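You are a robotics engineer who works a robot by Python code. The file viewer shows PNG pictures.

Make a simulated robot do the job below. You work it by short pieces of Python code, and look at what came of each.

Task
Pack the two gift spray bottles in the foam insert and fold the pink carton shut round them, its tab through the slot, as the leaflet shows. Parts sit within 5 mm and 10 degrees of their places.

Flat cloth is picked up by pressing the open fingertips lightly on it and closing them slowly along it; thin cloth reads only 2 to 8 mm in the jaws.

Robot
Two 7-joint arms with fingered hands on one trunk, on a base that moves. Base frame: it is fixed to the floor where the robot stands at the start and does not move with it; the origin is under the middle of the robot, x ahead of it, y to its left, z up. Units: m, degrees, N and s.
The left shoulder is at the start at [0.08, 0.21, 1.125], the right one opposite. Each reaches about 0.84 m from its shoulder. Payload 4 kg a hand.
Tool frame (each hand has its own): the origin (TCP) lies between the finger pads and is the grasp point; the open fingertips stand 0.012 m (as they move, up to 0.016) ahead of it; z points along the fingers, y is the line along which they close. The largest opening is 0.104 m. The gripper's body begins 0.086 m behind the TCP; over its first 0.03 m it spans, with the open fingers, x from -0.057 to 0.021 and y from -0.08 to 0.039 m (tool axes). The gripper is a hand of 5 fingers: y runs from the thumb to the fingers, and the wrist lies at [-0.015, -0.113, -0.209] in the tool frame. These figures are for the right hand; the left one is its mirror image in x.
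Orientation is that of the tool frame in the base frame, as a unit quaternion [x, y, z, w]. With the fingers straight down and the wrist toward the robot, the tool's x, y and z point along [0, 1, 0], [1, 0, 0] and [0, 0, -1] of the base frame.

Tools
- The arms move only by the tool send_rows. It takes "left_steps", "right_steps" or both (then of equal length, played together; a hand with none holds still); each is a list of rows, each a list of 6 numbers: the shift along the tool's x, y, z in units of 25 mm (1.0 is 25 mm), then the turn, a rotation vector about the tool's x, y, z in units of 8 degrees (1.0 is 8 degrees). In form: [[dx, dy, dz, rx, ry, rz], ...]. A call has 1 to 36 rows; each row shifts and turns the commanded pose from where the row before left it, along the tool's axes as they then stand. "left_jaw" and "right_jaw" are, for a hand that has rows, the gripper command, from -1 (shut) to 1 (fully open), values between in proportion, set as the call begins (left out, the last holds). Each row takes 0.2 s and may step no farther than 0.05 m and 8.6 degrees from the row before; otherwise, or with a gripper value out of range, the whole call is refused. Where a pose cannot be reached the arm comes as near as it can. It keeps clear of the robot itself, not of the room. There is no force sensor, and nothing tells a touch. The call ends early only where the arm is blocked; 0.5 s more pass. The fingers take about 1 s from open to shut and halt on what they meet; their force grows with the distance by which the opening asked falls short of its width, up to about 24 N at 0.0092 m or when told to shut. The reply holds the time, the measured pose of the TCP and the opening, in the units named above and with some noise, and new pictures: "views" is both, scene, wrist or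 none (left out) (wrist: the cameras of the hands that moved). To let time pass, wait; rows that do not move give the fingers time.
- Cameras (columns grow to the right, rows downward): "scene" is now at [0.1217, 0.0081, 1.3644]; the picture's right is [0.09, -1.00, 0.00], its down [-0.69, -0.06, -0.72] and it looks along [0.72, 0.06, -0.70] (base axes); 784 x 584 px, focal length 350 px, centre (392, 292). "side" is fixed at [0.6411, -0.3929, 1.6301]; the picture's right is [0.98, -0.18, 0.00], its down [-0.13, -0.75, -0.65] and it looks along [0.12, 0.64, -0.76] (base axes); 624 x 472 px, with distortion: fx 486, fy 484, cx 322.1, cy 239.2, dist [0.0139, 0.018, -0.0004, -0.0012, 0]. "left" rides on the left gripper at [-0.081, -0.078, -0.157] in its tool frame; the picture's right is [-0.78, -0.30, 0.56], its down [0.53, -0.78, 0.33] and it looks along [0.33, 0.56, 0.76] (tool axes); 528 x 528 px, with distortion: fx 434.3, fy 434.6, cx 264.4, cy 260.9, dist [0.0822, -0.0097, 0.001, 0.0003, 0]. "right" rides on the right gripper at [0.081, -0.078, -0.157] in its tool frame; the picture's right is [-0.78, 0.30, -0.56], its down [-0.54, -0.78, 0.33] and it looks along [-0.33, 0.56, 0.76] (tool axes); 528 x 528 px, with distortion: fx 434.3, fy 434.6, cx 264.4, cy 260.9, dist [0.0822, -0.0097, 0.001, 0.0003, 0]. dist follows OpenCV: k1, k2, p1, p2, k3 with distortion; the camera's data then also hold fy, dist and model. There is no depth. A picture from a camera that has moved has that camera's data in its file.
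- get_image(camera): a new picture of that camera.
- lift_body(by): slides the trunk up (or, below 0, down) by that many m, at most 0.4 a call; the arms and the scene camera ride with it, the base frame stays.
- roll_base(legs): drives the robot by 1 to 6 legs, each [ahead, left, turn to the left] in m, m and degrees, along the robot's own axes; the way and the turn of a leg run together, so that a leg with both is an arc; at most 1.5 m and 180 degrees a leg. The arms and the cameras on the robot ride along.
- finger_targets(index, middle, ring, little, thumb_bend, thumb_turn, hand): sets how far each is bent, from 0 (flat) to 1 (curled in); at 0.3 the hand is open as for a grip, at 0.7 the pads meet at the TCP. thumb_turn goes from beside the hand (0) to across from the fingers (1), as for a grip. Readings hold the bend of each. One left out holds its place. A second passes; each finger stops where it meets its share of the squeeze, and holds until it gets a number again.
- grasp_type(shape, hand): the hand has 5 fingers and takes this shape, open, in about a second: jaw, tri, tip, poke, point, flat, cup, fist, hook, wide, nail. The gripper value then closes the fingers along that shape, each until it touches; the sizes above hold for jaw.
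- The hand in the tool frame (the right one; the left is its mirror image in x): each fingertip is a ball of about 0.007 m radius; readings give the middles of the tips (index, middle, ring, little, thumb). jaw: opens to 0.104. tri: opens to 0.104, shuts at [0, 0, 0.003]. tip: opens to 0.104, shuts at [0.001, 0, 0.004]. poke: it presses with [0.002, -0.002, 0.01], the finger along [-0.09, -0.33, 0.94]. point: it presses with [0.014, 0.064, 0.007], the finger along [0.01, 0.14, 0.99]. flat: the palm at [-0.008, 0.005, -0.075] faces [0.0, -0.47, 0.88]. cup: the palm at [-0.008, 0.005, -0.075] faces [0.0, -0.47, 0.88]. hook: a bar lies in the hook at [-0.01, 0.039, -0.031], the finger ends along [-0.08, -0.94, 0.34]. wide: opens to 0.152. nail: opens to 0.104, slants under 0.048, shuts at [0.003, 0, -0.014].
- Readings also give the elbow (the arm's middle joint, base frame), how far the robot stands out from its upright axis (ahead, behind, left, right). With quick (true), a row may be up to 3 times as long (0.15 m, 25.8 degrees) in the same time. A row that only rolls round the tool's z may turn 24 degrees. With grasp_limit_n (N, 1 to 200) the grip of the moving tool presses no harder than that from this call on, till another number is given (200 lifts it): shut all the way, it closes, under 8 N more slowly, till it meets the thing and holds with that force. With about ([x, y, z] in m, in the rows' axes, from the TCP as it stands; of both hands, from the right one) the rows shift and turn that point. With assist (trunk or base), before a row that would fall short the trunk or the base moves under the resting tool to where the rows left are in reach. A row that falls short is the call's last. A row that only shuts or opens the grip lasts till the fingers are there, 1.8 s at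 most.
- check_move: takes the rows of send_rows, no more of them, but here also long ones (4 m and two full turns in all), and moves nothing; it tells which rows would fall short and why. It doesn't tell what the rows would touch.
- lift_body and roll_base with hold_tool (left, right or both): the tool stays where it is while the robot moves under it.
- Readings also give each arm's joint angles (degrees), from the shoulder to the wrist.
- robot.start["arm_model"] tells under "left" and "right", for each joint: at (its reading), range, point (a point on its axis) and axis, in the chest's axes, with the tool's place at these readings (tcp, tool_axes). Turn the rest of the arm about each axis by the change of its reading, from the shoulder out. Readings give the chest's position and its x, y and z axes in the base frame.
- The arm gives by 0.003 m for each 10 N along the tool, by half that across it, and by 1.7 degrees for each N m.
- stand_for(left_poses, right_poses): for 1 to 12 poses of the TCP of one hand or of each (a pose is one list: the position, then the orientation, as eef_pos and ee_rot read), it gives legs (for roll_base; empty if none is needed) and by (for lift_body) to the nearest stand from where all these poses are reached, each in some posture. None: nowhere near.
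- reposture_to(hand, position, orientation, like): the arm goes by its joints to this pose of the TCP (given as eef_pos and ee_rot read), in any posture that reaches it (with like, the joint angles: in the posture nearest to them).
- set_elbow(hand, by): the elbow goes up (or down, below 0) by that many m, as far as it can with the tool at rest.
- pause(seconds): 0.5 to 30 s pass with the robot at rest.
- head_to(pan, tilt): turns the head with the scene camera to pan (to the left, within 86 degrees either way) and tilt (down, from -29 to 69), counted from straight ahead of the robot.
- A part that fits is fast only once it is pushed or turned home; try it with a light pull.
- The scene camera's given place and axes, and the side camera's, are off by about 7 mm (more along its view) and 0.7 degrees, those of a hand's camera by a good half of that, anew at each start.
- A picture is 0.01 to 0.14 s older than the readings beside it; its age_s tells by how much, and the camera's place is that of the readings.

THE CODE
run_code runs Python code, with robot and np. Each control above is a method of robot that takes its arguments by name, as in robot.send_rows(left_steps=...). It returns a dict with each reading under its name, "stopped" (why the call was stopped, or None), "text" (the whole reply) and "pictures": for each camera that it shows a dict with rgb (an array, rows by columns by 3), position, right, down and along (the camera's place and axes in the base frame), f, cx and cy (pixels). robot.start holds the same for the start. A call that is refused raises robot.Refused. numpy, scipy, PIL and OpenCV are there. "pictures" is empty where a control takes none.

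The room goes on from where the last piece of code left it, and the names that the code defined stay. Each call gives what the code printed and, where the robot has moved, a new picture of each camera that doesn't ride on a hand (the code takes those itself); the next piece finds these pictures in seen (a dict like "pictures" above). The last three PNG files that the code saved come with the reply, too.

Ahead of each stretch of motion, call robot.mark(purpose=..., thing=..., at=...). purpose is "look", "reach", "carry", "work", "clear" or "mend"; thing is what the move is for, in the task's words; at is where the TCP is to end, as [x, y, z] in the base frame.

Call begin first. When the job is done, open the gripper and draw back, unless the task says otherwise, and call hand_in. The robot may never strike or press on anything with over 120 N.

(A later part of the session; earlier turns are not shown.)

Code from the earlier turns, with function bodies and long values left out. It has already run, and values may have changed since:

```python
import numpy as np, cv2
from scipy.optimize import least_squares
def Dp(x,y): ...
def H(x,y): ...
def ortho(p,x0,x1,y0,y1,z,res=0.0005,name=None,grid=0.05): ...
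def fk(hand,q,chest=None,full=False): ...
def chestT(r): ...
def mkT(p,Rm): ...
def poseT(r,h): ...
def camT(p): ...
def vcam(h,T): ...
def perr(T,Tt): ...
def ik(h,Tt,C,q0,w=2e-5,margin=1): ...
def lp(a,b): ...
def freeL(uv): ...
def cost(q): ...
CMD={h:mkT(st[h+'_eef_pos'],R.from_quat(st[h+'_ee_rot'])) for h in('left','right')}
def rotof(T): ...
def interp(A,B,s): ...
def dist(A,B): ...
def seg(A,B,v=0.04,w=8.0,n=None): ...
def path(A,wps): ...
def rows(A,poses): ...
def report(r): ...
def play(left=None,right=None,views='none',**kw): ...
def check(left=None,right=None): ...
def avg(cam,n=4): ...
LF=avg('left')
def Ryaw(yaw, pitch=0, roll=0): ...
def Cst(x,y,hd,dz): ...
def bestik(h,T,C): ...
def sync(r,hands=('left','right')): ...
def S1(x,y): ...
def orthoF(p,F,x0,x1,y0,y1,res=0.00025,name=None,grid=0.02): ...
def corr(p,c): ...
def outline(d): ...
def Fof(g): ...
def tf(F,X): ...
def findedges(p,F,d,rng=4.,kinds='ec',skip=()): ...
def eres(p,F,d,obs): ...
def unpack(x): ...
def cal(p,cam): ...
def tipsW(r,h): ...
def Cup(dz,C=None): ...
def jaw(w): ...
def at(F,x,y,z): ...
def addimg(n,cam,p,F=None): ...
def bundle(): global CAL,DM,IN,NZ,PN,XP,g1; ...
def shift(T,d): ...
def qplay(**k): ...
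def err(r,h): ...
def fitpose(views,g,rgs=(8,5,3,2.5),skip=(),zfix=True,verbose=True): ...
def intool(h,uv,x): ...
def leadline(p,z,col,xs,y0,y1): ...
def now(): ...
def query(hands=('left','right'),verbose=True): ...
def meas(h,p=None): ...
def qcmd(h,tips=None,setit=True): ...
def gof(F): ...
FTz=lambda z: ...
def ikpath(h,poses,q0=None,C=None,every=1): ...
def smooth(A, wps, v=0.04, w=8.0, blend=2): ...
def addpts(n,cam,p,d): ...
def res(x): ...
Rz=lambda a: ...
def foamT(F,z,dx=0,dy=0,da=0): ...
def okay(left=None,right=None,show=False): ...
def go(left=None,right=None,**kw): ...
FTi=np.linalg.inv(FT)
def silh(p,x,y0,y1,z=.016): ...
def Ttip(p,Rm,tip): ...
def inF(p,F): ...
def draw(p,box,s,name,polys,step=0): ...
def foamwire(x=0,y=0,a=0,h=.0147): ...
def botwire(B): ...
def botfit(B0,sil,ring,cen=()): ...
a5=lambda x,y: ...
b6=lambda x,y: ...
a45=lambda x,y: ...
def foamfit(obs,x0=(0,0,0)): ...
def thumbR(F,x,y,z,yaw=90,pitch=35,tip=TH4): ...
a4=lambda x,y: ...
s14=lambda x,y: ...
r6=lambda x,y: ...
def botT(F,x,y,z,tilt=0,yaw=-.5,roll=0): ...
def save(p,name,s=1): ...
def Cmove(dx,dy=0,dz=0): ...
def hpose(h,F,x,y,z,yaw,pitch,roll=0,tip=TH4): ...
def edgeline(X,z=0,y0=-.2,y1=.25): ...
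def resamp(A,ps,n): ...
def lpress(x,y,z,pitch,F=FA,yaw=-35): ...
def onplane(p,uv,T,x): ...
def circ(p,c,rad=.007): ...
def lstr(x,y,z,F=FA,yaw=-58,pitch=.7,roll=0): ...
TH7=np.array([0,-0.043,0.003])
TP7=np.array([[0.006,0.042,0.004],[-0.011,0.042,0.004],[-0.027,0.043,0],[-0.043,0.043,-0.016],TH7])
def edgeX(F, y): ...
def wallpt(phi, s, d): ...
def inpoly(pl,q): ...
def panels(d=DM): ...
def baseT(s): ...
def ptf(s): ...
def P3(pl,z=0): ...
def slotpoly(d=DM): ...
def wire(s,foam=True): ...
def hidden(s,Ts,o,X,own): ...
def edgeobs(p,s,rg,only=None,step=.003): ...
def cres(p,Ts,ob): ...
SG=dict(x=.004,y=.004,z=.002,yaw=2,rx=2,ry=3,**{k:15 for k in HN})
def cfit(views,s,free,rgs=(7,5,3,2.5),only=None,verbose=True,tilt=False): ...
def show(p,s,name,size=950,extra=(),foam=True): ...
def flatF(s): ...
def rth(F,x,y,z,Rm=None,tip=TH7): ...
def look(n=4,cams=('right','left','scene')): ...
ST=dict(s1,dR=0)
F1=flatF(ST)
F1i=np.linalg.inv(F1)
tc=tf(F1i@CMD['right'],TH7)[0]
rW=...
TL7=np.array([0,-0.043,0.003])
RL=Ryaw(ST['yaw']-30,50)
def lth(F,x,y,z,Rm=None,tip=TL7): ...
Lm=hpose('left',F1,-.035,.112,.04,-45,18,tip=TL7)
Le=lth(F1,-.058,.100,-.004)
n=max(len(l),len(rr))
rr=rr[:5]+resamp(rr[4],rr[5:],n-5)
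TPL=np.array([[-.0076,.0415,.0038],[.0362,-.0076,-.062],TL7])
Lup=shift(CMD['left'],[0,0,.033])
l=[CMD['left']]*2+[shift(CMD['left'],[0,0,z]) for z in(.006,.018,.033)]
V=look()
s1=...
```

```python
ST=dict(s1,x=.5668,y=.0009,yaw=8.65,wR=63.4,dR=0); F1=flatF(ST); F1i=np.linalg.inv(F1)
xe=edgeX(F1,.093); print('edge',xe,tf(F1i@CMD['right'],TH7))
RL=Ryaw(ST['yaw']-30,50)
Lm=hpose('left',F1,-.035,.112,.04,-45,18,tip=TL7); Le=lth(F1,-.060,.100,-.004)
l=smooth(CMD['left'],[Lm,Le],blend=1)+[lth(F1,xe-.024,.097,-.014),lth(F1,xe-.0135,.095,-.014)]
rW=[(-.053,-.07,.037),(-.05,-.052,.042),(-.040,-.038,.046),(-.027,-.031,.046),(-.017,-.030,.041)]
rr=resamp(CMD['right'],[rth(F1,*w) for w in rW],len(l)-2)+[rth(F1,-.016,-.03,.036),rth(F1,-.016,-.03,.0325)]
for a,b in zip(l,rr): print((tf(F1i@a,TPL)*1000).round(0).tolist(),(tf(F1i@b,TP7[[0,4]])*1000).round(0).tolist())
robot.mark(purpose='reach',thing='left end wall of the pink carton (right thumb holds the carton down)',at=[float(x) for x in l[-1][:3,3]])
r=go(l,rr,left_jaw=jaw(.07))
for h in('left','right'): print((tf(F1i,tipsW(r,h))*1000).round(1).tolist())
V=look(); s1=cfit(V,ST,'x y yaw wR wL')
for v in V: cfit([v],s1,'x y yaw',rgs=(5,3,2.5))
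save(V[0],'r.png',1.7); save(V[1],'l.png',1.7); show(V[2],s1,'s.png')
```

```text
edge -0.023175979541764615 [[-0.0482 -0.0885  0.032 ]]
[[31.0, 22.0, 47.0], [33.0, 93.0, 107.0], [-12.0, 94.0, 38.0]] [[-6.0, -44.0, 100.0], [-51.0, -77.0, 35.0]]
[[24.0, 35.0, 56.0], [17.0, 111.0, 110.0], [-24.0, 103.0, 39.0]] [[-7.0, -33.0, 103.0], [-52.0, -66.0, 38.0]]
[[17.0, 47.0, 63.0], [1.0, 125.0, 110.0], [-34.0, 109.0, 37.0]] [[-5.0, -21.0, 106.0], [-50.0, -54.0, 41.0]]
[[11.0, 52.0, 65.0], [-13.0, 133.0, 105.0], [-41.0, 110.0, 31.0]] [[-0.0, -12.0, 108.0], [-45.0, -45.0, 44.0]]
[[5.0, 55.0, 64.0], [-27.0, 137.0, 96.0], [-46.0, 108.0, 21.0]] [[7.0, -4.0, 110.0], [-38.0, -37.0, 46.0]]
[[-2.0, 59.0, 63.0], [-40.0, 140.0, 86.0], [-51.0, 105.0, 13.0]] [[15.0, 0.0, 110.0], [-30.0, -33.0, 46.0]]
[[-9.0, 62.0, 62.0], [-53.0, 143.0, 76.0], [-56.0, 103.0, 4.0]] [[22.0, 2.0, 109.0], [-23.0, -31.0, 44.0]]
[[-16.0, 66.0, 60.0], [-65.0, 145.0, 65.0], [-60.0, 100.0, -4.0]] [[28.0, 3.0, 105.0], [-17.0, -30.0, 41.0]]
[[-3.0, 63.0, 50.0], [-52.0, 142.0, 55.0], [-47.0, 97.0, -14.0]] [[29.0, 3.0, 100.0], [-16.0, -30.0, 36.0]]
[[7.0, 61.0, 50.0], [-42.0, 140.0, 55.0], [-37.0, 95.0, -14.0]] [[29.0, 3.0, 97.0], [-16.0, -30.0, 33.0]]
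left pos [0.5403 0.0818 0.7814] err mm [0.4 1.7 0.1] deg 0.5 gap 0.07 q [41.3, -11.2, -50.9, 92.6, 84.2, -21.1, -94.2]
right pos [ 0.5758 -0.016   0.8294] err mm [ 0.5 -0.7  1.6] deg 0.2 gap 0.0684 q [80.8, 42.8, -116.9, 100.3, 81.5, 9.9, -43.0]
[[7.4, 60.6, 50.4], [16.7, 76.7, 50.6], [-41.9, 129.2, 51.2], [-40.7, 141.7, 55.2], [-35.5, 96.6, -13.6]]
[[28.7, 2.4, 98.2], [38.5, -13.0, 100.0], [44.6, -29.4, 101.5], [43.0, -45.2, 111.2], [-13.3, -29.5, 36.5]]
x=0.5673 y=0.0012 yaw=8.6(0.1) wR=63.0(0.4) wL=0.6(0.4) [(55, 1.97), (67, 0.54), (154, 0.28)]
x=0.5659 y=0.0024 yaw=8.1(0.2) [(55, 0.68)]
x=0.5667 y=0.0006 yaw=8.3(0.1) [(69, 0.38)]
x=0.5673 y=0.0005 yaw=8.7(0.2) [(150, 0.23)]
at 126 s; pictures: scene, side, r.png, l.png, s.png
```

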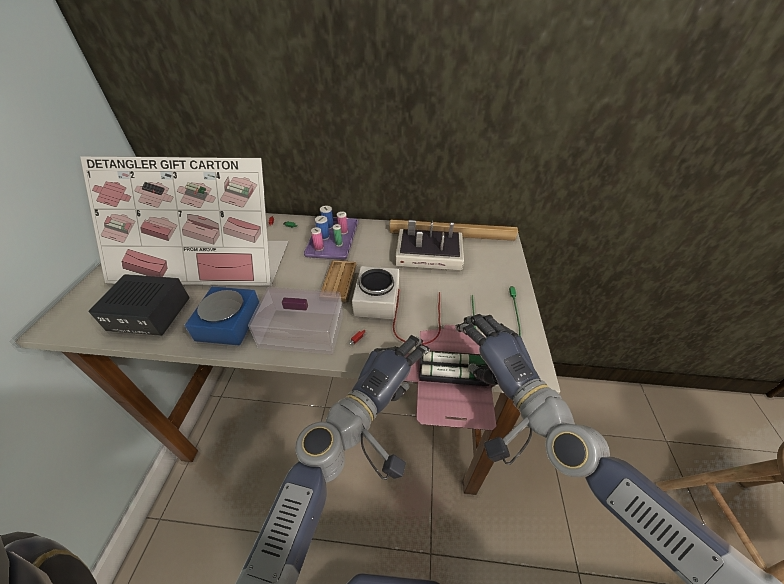

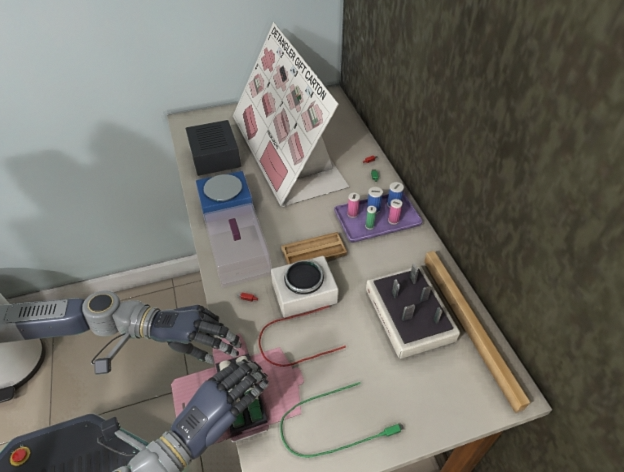

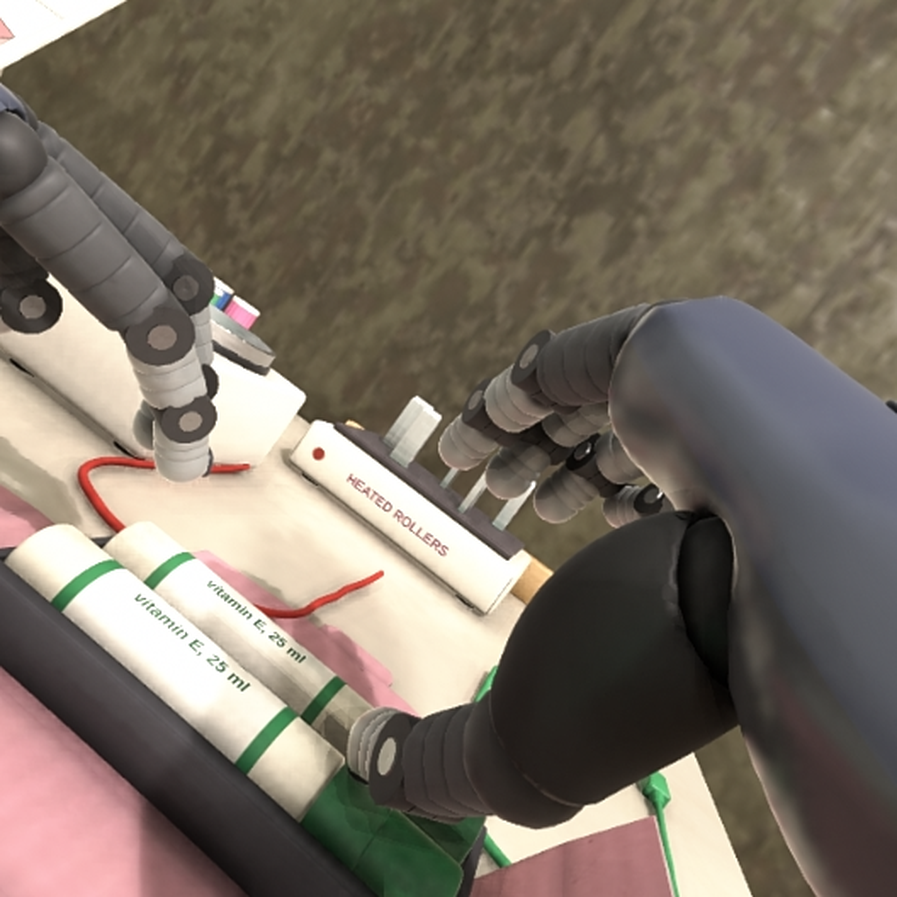

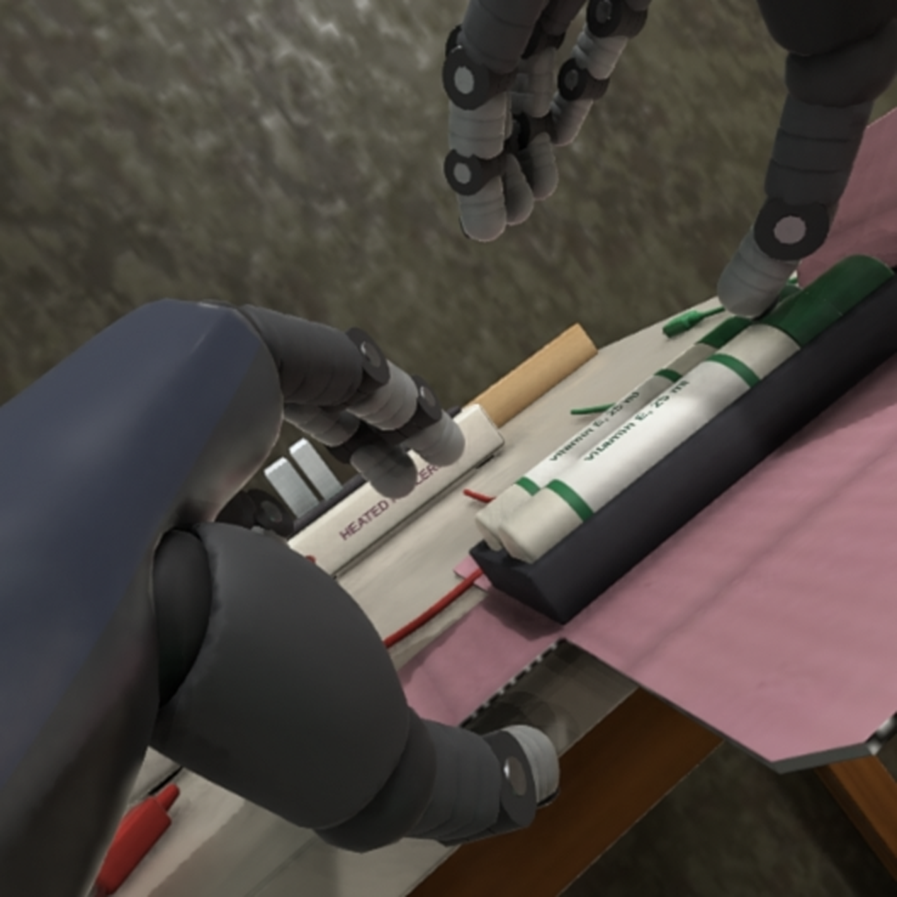

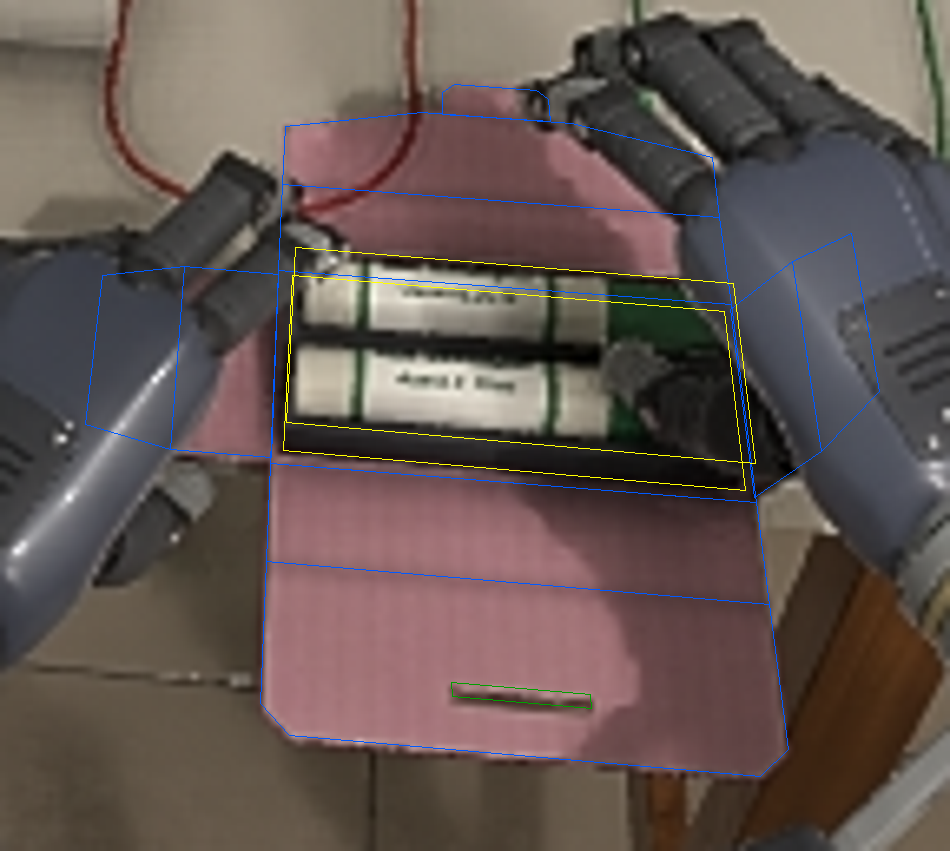

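```python
ST=dict(s1,x=.5670,y=.0007,yaw=8.5,wL=0); F1=flatF(ST); F1i=np.linalg.inv(F1)
def wallL(phi,s,d): y,z=wallpt(phi,s,d); return -y,z
W=[(-.0345,)+wallL(a,s_,d) for a,s_,d in((-4,.025,.009),(10,.025,.009),(24,.0245,.009),(38,.024,.009))]
W+=[(x,)+wallL(a,s_,.009) for x,a,s_ in((-.034,52,.024),(-.033,66,.024),(-.0315,80,.024),(-.030,92,.024))]
print((np.array(W)*1000).round(1).tolist())
l=[lth(F1,*w) for w in W]
robot.mark(purpose='work',thing='fold the left end wall up',at=[float(x) for x in l[-1][:3,3]])
r=go(l)
for h in('left','right'): print((tf(F1i,tipsW(r,h))[4]*1000).round(1).tolist())
V=look()
for a in(75,90): s1=cfit(V,dict(ST,wL=a),'x y yaw wR wL dL')
show(V[0],s1,'r.png'); show(V[1],s1,'l.png'); show(V[2],s1,'s.png')
```

```text
[[-34.5, 95.6, -10.7], [-34.5, 97.5, -4.5], [-34.5, 97.3, 1.7], [-34.5, 95.7, 7.7], [-34.0, 93.1, 13.4], [-33.0, 89.3, 18.3], [-31.5, 84.3, 22.1], [-30.0, 79.4, 24.3]]
left pos [0.5494 0.0667 0.8198] err mm [0.2 1.1 0.2] deg 0.5 gap 0.0704 q [42.4, -7.4, -58.6, 97.4, 60.2, -16.6, -66.3]
right pos [ 0.5751 -0.0164  0.8307] err mm [-0.2 -1.1  2.9] deg 0.4 gap 0.0723 q [80.9, 42.6, -116.7, 100.4, 81.7, 9.6, -43.3]
[-29.2, 80.8, 25.5]
[-17.2, -31.0, 35.7]
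x=0.5678 y=0.0011 yaw=8.8(0.1) wR=61.7(0.4) wL=84.9(0.7) dL=14.8(1.4) [(72, 0.65), (67, 0.9), (134, 0.29)]
x=0.5690 y=0.0015 yaw=8.3(0.1) wR=61.3(0.4) wL=87.5(0.5) dL=2.2(1.0) [(64, 0.46), (85, 0.53), (141, 0.62)]
at 129 s; pictures: scene, side, r.png, l.png, s.png
```

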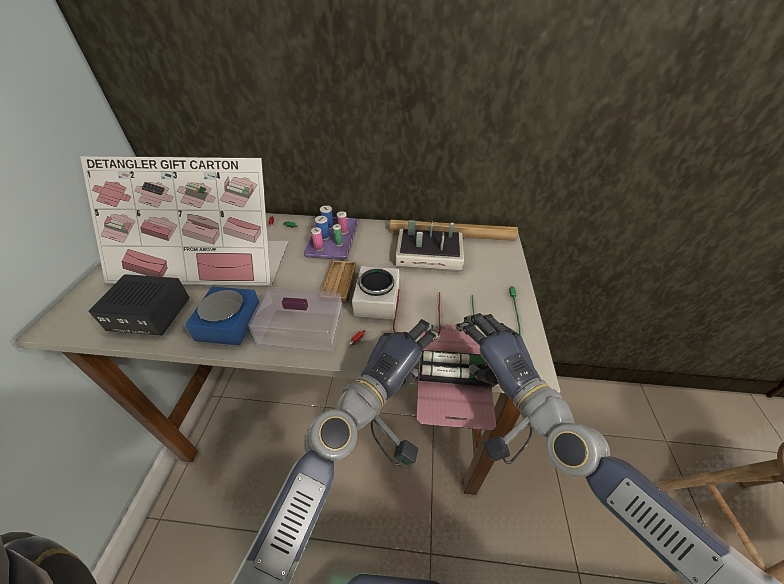

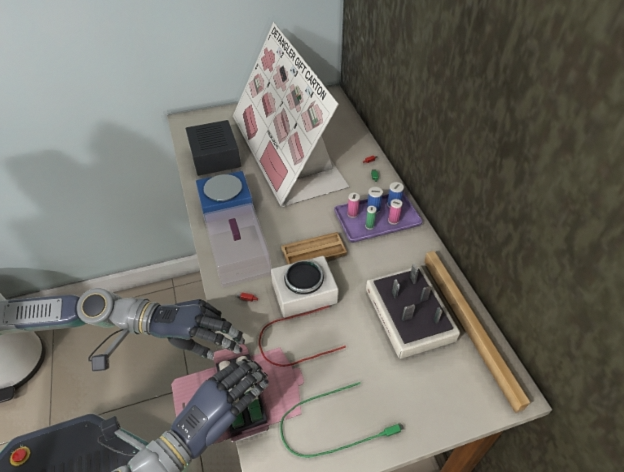

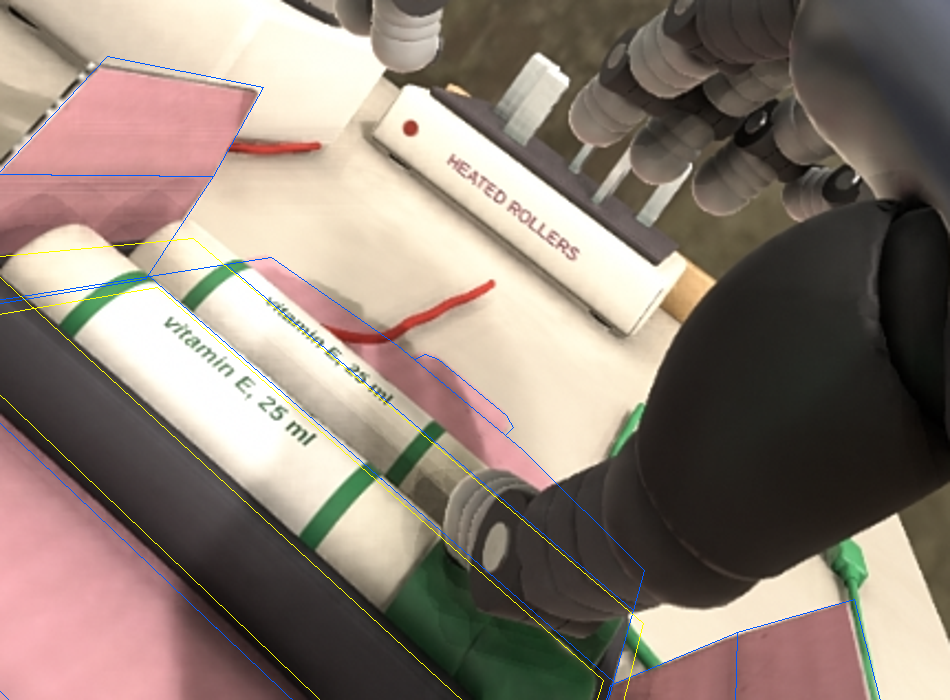

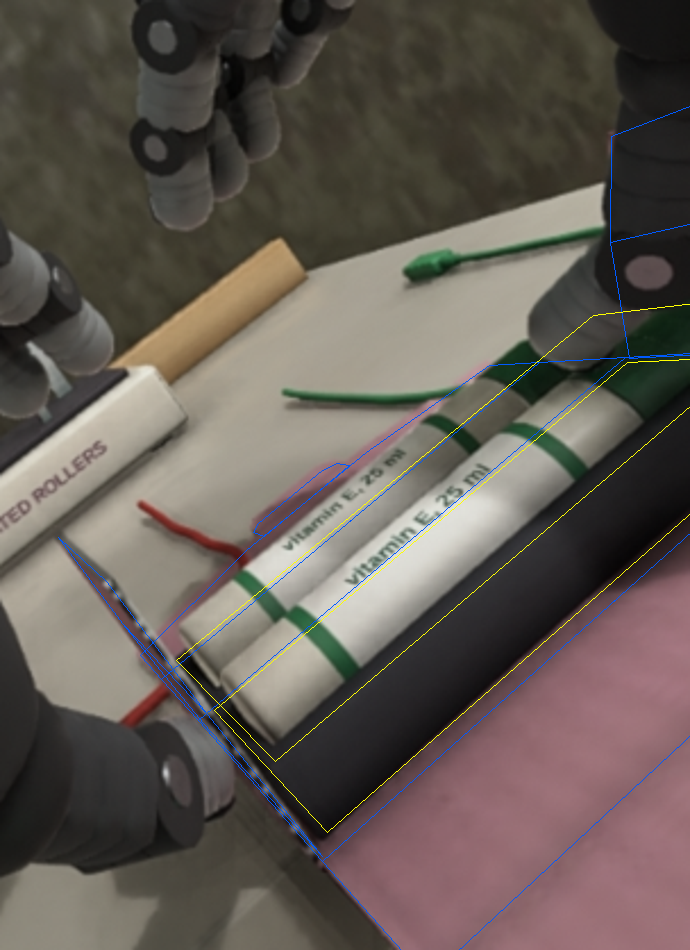

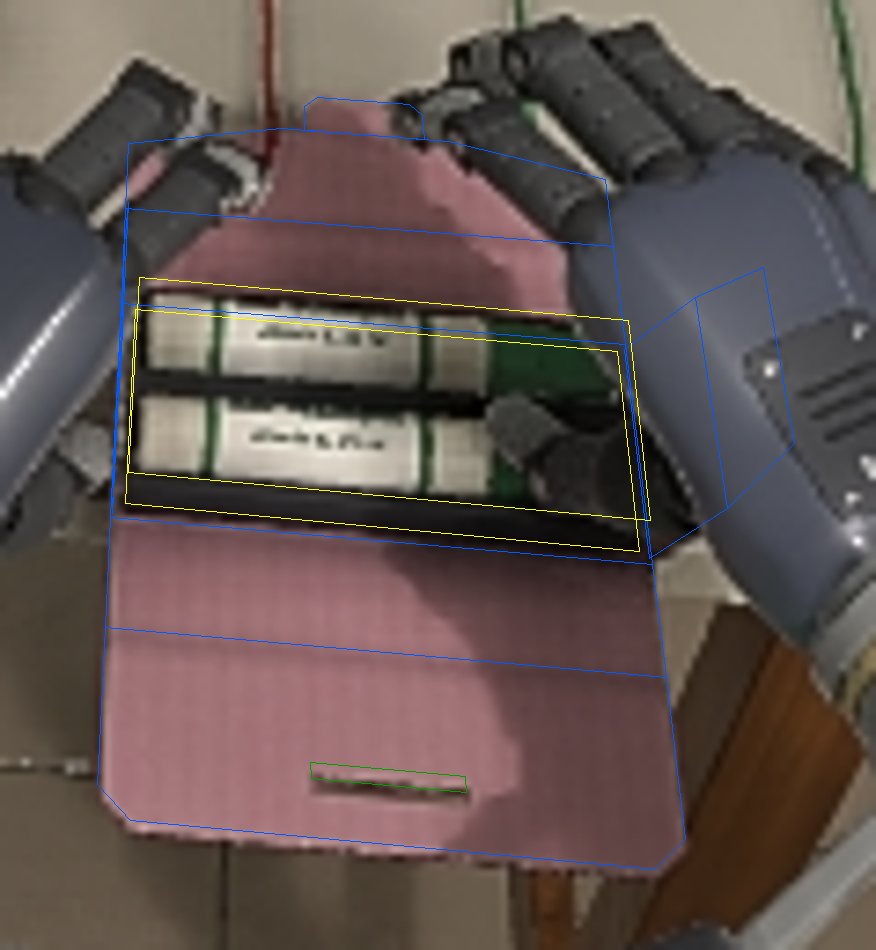

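```python
def cfit(views,s,free,rgs=(7,5,3,2.5),only=None,verbose=True,tilt=False,cs=.0012):
    s=dict(s); free=free.split(); sg=np.array([SG[k] for k in free]); x0=np.array([s[k] for k in free]); nf=len(free)
    def mk(x):
        t=dict(s); t.update(zip(free,x0+x[:nf]*sg))
        if tilt: t['z']=.7604+.0352*abs(np.radians(t['ry']))+.071*abs(np.radians(t['rx']))
        return t
    def vw(x): return [dict(p,position=np.array(p['position'])+x[nf+3*i:nf+3*i+3]*cs) for i,p in enumerate(views)]
    x=np.zeros(nf+3*len(views))
    for rg in rgs:
        obs=[edgeobs(p,mk(x),rg*(1 if p['rgb'].shape[0]==528 else .6),only) for p in vw(x)]
        def f(x):
            Ts=ptf(mk(x)); e=np.concatenate([cres(p,Ts,ob) for p,ob in zip(vw(x),obs) if len(ob)>2]); e=np.sign(e)*.6*np.sqrt(np.log1p((e/.6)**2))
            return np.r_[e,x[:nf]*.5,x[nf:]*1.0]
        so=least_squares(f,x); x=so.x
    t={k:float(v) for k,v in mk(x).items()}; VW[:]=vw(x)
    if verbose:
        sd=np.sqrt(np.diag(np.linalg.pinv(so.jac.T@so.jac)))[:nf]*sg
        print(' '.join('%s=%.4f'%(k,t[k]) if k in('x','y','z') else '%s=%.1f(%.1f)'%(k,t[k],e) for k,e in zip(free,sd)),[(len(ob),round(float(np.median(np.abs(cres(p,ptf(t),ob)))),2)) for p,ob in zip(VW,obs) if len(ob)>2],'cam off',(x[nf:]*cs*1000).round(1).reshape(-1,3).tolist())
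    return t
VW=[]
s1=cfit(V,dict(ST,wL=88),'x y yaw wR wL dL')
ST=dict(s1,dL=0); F1=flatF(ST); F1i=np.linalg.inv(F1)
W=[(x,)+wallL(a,s_,.009) for x,a,s_ in((-.024,91,.024),(-.017,92,.0245),(-.015,100,.025),(-.015,107,.025),(-.015,113,.025))]
l=[lth(F1,*w) for w in W]
r=go(l,[shift(CMD['right'],[0,0,.0015])])
for h in('left','right'): print((tf(F1i,tipsW(r,h))[4]*1000).round(1).tolist())
V=look()
for a in(100,108): s1=cfit(V,dict(ST,wL=a),'x y yaw wR wL dL')
show(VW[0],s1,'r.png'); show(VW[1],s1,'l.png'); show(VW[2],s1,'s.png')
```

```text
x=0.5693 y=0.0012 yaw=8.4(0.1) wR=61.6(0.4) wL=87.6(0.4) dL=2.4(0.9) [(88, 0.38), (82, 0.42), (145, 0.26)] cam off [[-1.0, -0.7, 1.9], [-0.3, -0.7, -2.1], [1.3, 1.4, 1.0]]
left pos [0.5675 0.0583 0.8217] err mm [-0.4 -0.6 -0.1] deg 0.3 gap 0.0695 q [41.4, 1.0, -65.2, 94.3, 42.8, -10.6, -41.7]
right pos [ 0.5747 -0.016   0.8307] err mm [-0.6 -0.7  1.4] deg 0.1 gap 0.0719 q [81.4, 41.9, -116.4, 100.6, 82.2, 8.5, -44.4]
[-15.1, 69.5, 27.4]
[-18.4, -29.6, 35.2]
x=0.5712 y=-0.0105 yaw=8.2(0.2) wR=108.8(3.4) wL=94.4(1.1) dL=-13.9(1.8) [(55, 0.34), (35, 0.58), (187, 0.32)] cam off [[0.9, -1.1, -0.3], [-0.1, -1.8, -1.1], [-0.9, 3.2, 0.4]]
x=0.5726 y=-0.0123 yaw=8.6(0.2) wR=108.1(1.1) wL=89.6(0.6) dL=-1.2(1.5) [(45, 0.2), (53, 0.46), (186, 0.39)] cam off [[-0.0, -1.0, -1.5], [-0.2, 0.2, -0.9], [0.1, 1.1, 0.9]]
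at 131 s; pictures: scene, side, r.png, l.png, s.png
```

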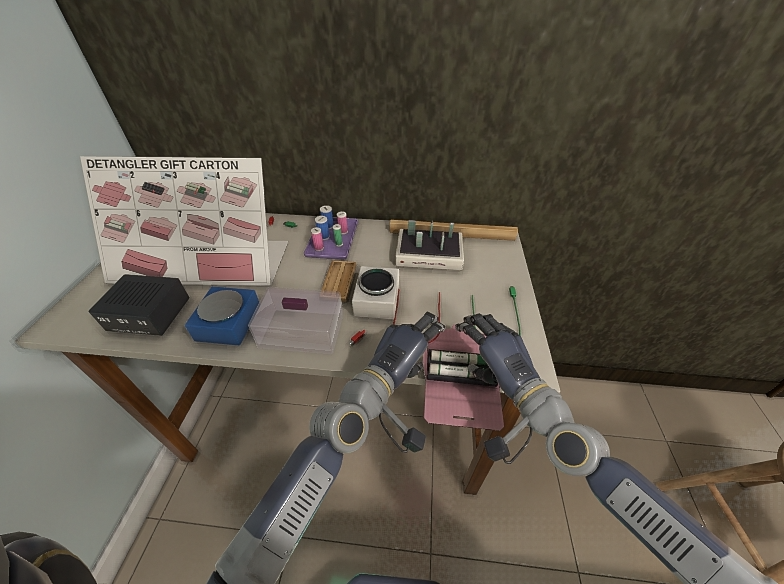

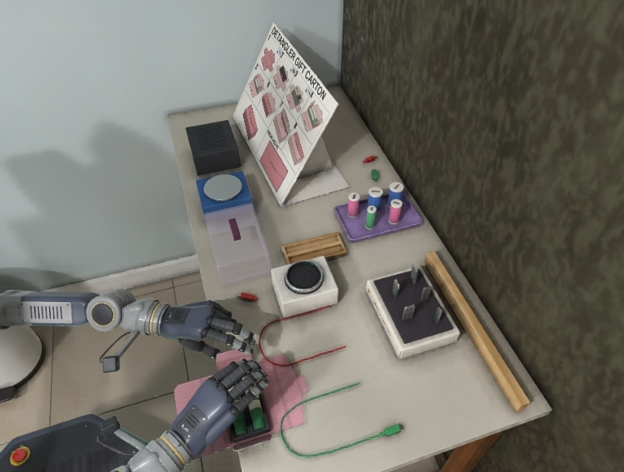

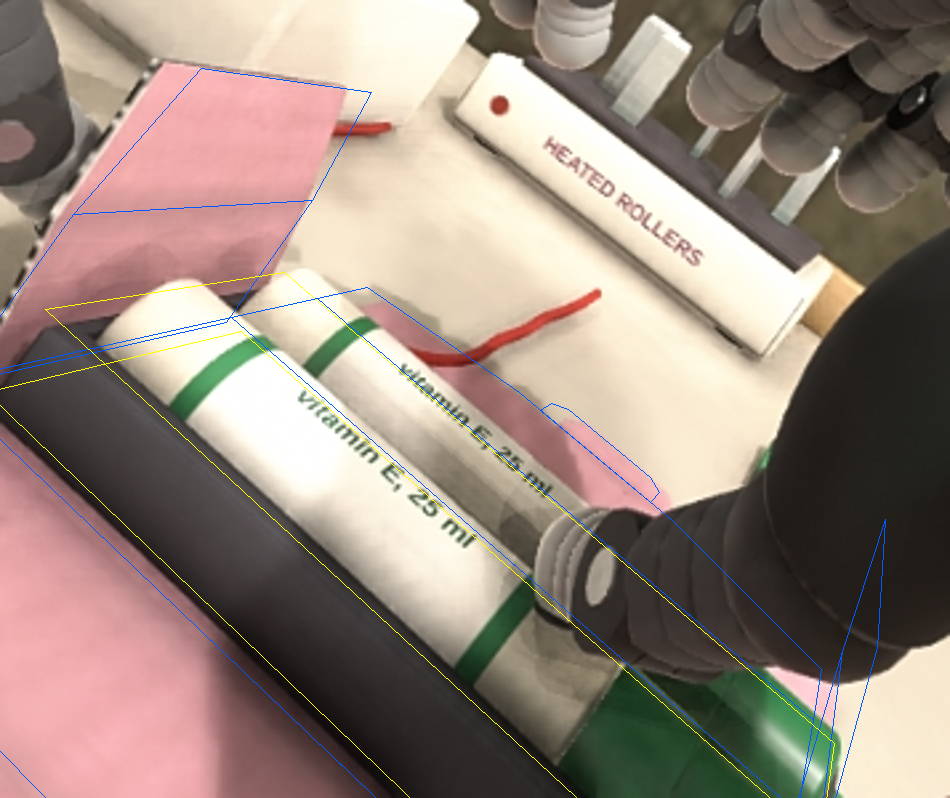

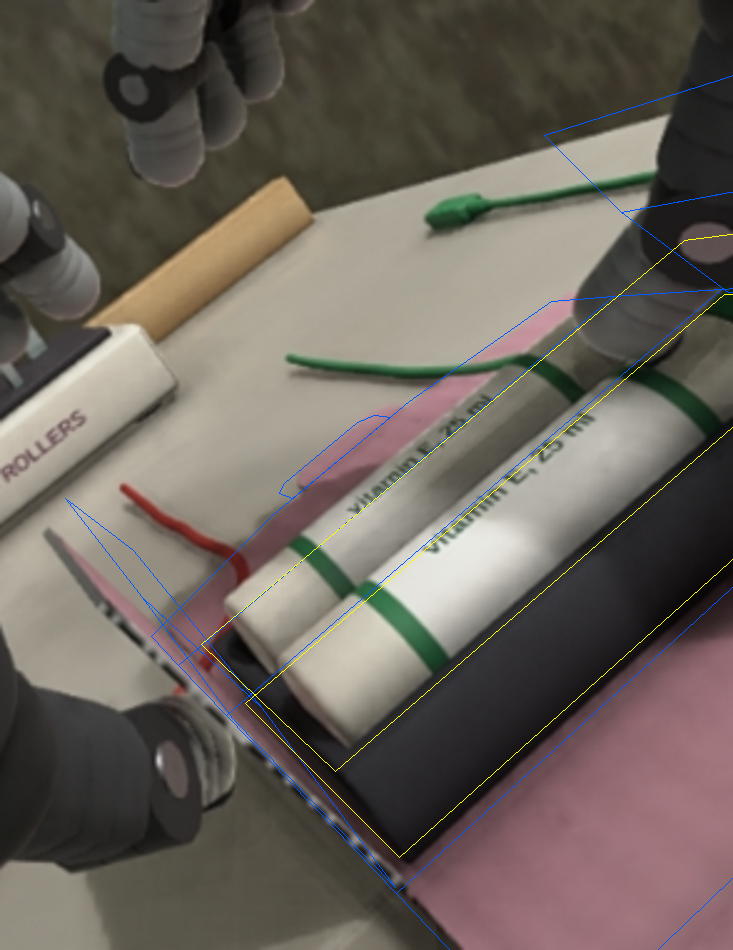

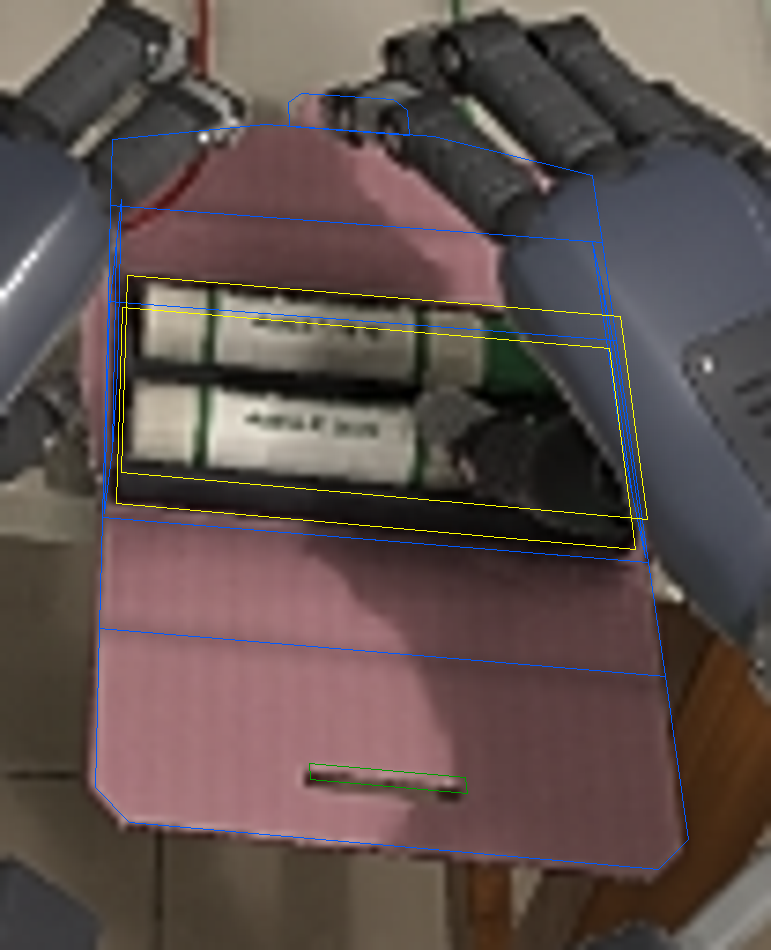

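```python
s1=cfit(V,dict(ST,x=.5720,y=-.0120,wL=78,wR=62),'x y yaw wL')
s1=cfit(V,s1,'x y yaw wL dL ry',tilt=True)
ST=dict(s1,dL=0,ry=0,z=.7604); F1=flatF(ST); F1i=np.linalg.inv(F1)
print('table',(FTi@F1)[:2,3],'L',tf(F1i@CMD['left'],TL7)*1000,'R',tf(F1i@CMD['right'],TH7)*1000)
show(VW[1],s1,'l.png'); show(VW[2],s1,'s.png')
```

```text
x=0.5727 y=-0.0130 yaw=8.0(0.2) wL=87.3(0.4) [(44, 0.27), (62, 0.48), (177, 0.28)] cam off [[-0.4, -0.5, -1.3], [-0.0, -0.8, -0.8], [0.4, 1.4, 0.6]]
x=0.5705 y=-0.0135 yaw=8.1(0.2) wL=90.6(0.7) dL=-9.6(1.4) ry=-0.5(0.1) [(67, 0.25), (78, 0.41), (151, 0.38)] cam off [[1.6, -0.5, -1.0], [0.3, -0.5, 0.2], [-1.9, 1.0, -0.1]]
table [0.0262 0.1871] L [[-14.4892  84.4475  26.5292]] R [[-17.3775 -15.4123  34.    ]]
at 131 s; pictures: l.png, s.png
```

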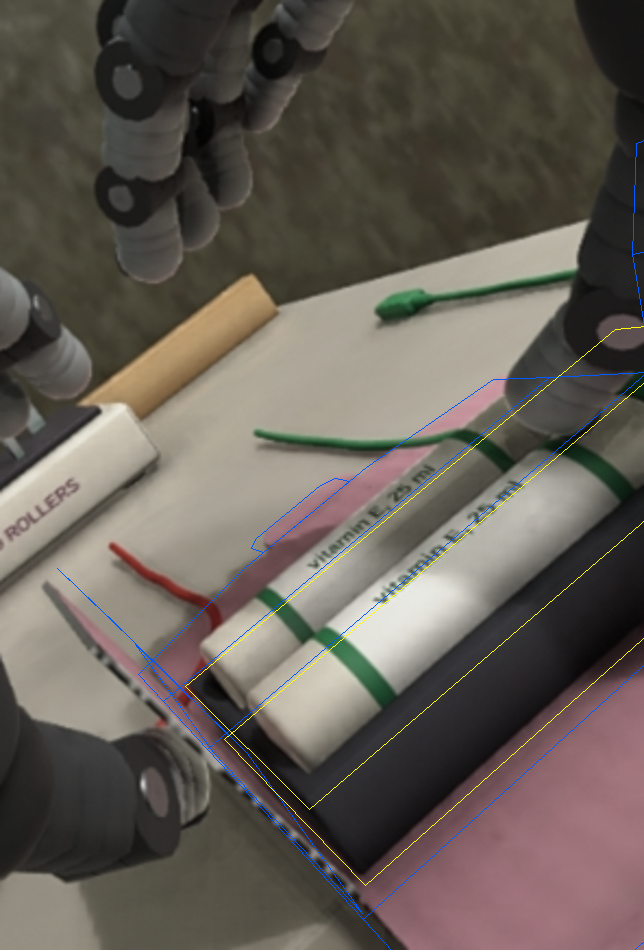

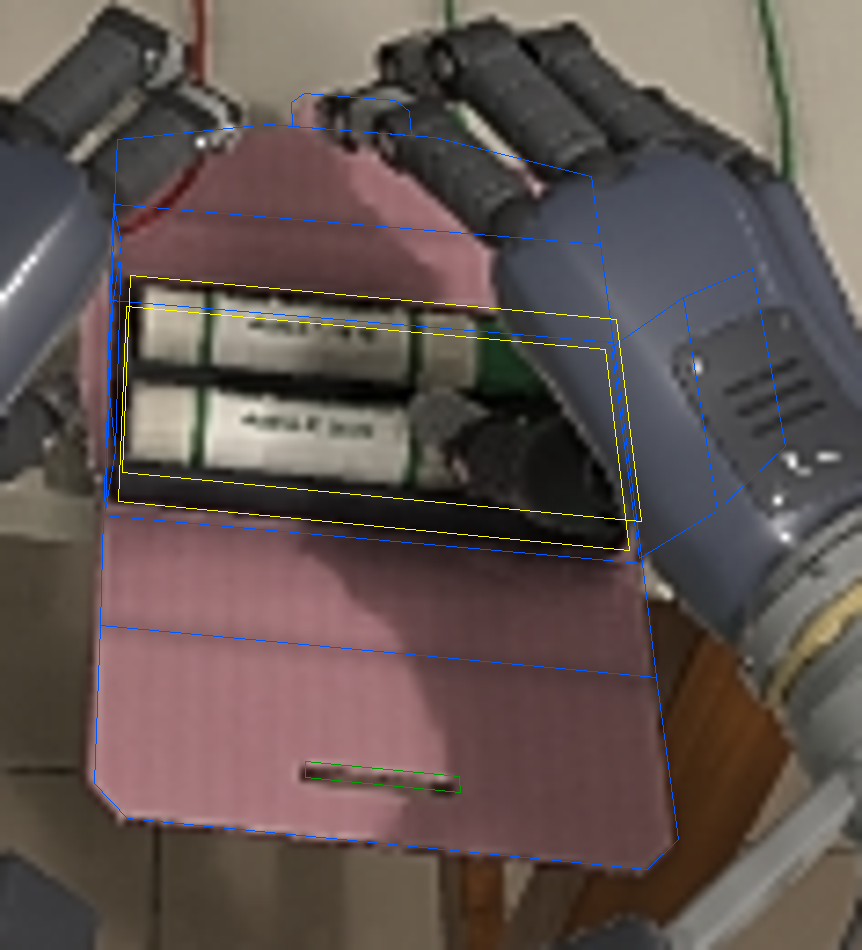

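```python
ST=dict(ST,x=.5715,y=-.0130,yaw=8.1,wL=79,wR=62); F1=flatF(ST); F1i=np.linalg.inv(F1)
tl_=tf(F1i@CMD['left'],TL7)[0]; print(tl_)
rW=[(-.020,-.018,.043),(-.038,-.035,.044),(-.052,-.060,.036),(-.054,-.085,.026),(-.045,-.101,.019),(-.030,-.102,.017),(-.018,-.097,.016),(-.016,-.088,.0155),(-.016,-.081,.015),(-.016,-.0776,.015)]
rr=[rth(F1,*w) for w in rW]
yl,zl=wallL(98,.027,.0079)
l=[CMD['left']]*7+[lth(F1,tl_[0],tl_[1]-.002,.027),lth(F1,tl_[0],tl_[1]-.006,.0275),lth(F1,tl_[0],yl,zl)]
robot.mark(purpose='work',thing='press both end walls upright',at=[float(x) for x in rr[-1][:3,3]])
r=go(l,rr)
for h in('left','right'): print((tf(F1i,tipsW(r,h))[4]*1000).round(1).tolist())
V=look()
s1=cfit(V,dict(ST,wL=98,wR=90),'x y yaw wR wL')
show(VW[0],s1,'r.png'); show(VW[1],s1,'l.png'); show(VW[2],s1,'s.png')
```

```text
[-0.0155  0.0841  0.0265]
left pos [0.5696 0.0504 0.8222] err mm [ 0.5  0.2 -0.9] deg 0.4 gap 0.0701 q [37.1, 2.1, -63.2, 93.9, 32.5, -9.2, -30.6]
right pos [ 0.5856 -0.0777  0.8103] err mm [-0.8 -1.5  0. ] deg 0.1 gap 0.0722 q [77.3, 59.8, -125.7, 94.7, 69.5, 25.5, -15.4]
[-14.9, 75.8, 27.0]
[-16.2, -79.3, 15.4]
x=0.5737 y=-0.0150 yaw=8.0(0.1) wR=94.2(0.2) wL=91.0(0.2) [(128, 0.38), (114, 0.4), (218, 0.32)] cam off [[-1.0, 0.3, 1.5], [0.8, -0.5, -1.0], [0.1, 0.3, 1.3]]
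at 133 s; pictures: scene, side, r.png, l.png, s.png
```

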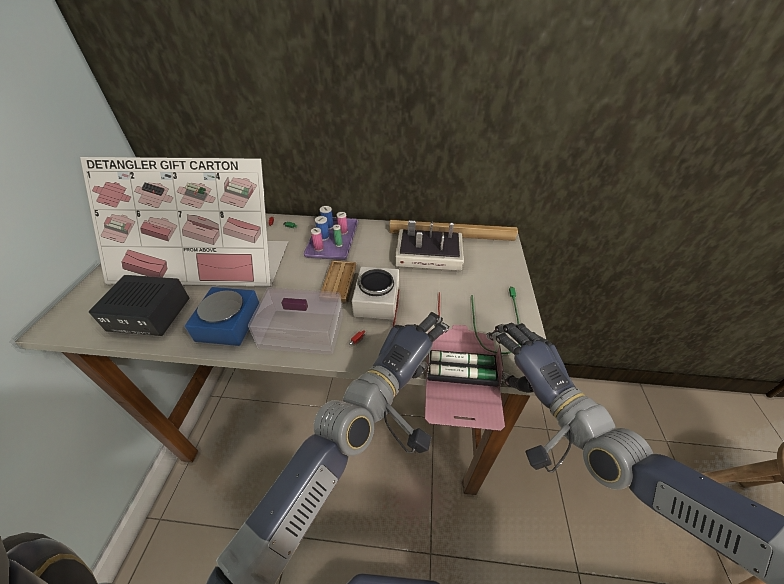

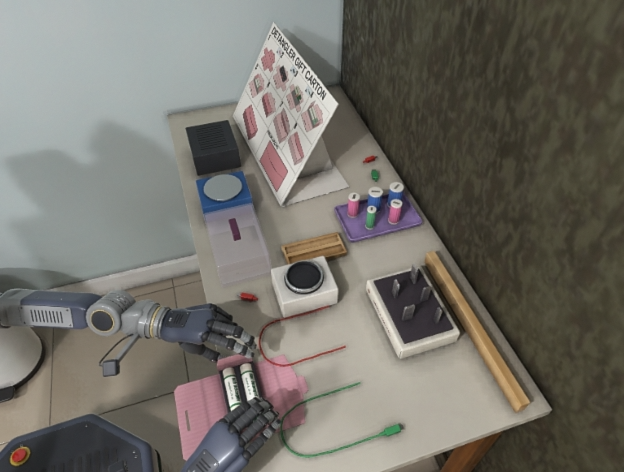

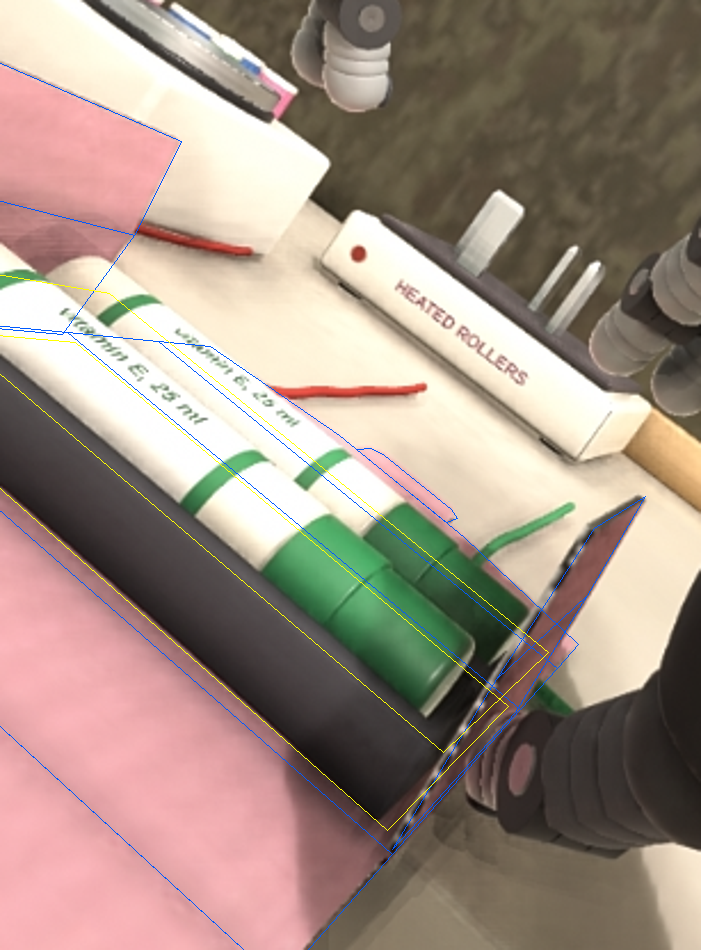

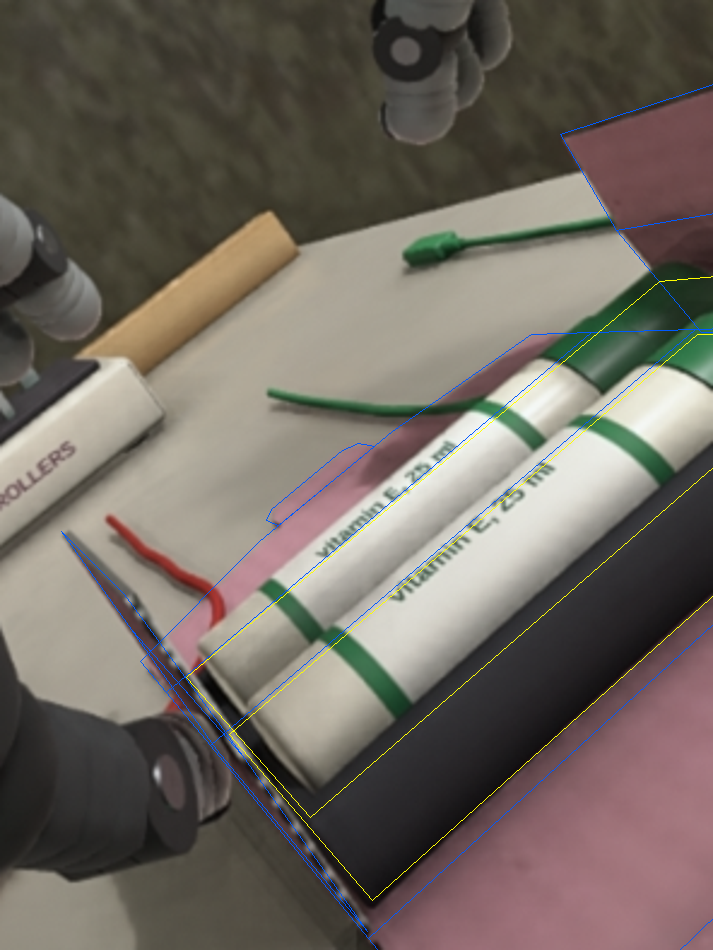

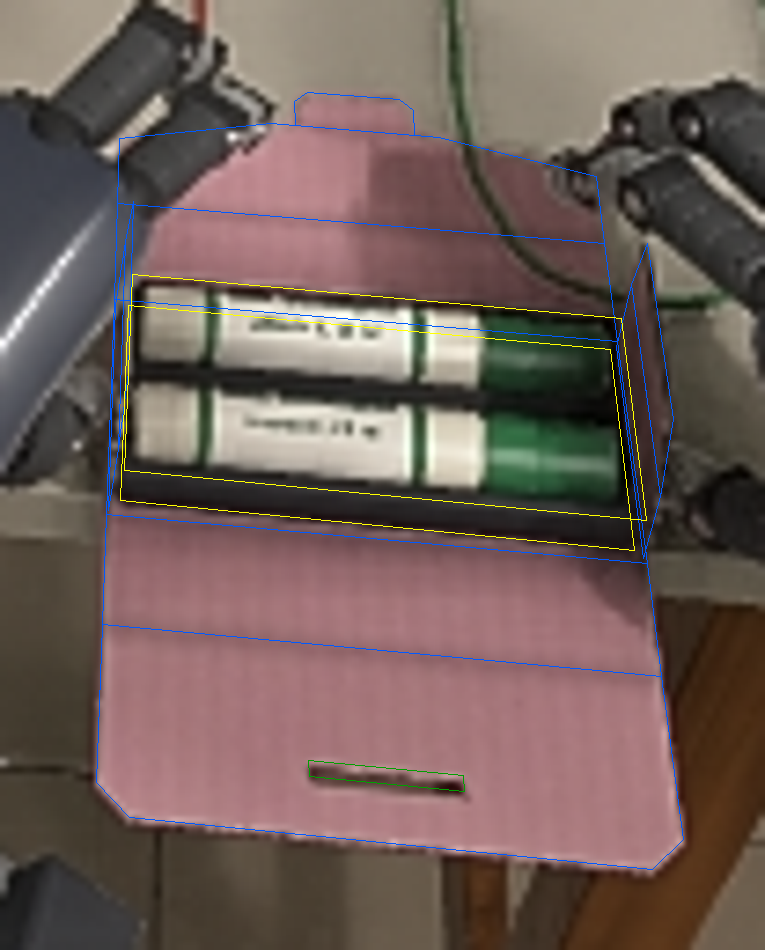

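```python
ST=dict(s1); F1=flatF(ST); F1i=np.linalg.inv(F1); eY=F1[:3,1]; eX=F1[:3,0]
r=go(seg(CMD['left'],shift(CMD['left'],-eY*.007),.002),seg(CMD['right'],shift(CMD['right'],eY*.0025),n=4))
for h in('left','right'): print((tf(F1i,tipsW(r,h))[4]*1000).round(1).tolist())
V=look()
for a in(102,110): s1=cfit(V,dict(ST,wL=a,wR=94),'x y yaw wR wL')
show(VW[0],s1,'r.png'); show(VW[1],s1,'l.png'); show(VW[2],s1,'s.png')
```

```text
left pos [0.5709 0.044  0.8231] err mm [ 0.8  0.8 -0. ] deg 0.5 gap 0.0713 q [30.1, 3.1, -58.1, 93.2, 21.1, -8.5, -18.5]
right pos [ 0.5863 -0.0768  0.8094] err mm [ 0.3 -3.1 -0.9] deg 0.2 gap 0.071 q [77.2, 59.6, -125.5, 94.7, 69.5, 25.3, -15.6]
[-15.8, 74.2, 27.0]
[-17.1, -76.3, 14.5]
x=0.5743 y=-0.0142 yaw=7.4(0.1) wR=91.1(0.1) wL=102.6(0.2) [(128, 0.48), (126, 0.48), (224, 0.29)] cam off [[-0.2, -0.2, 2.2], [-0.2, -0.5, 1.0], [0.4, 0.6, 1.3]]
x=0.5750 y=-0.0152 yaw=7.9(0.1) wR=91.7(0.2) wL=102.2(0.3) [(129, 0.4), (87, 0.78), (220, 0.21)] cam off [[-0.0, -0.8, 2.3], [-1.1, 1.1, 1.6], [1.1, -0.3, 1.1]]
at 136 s; pictures: scene, side, r.png, l.png, s.png
```

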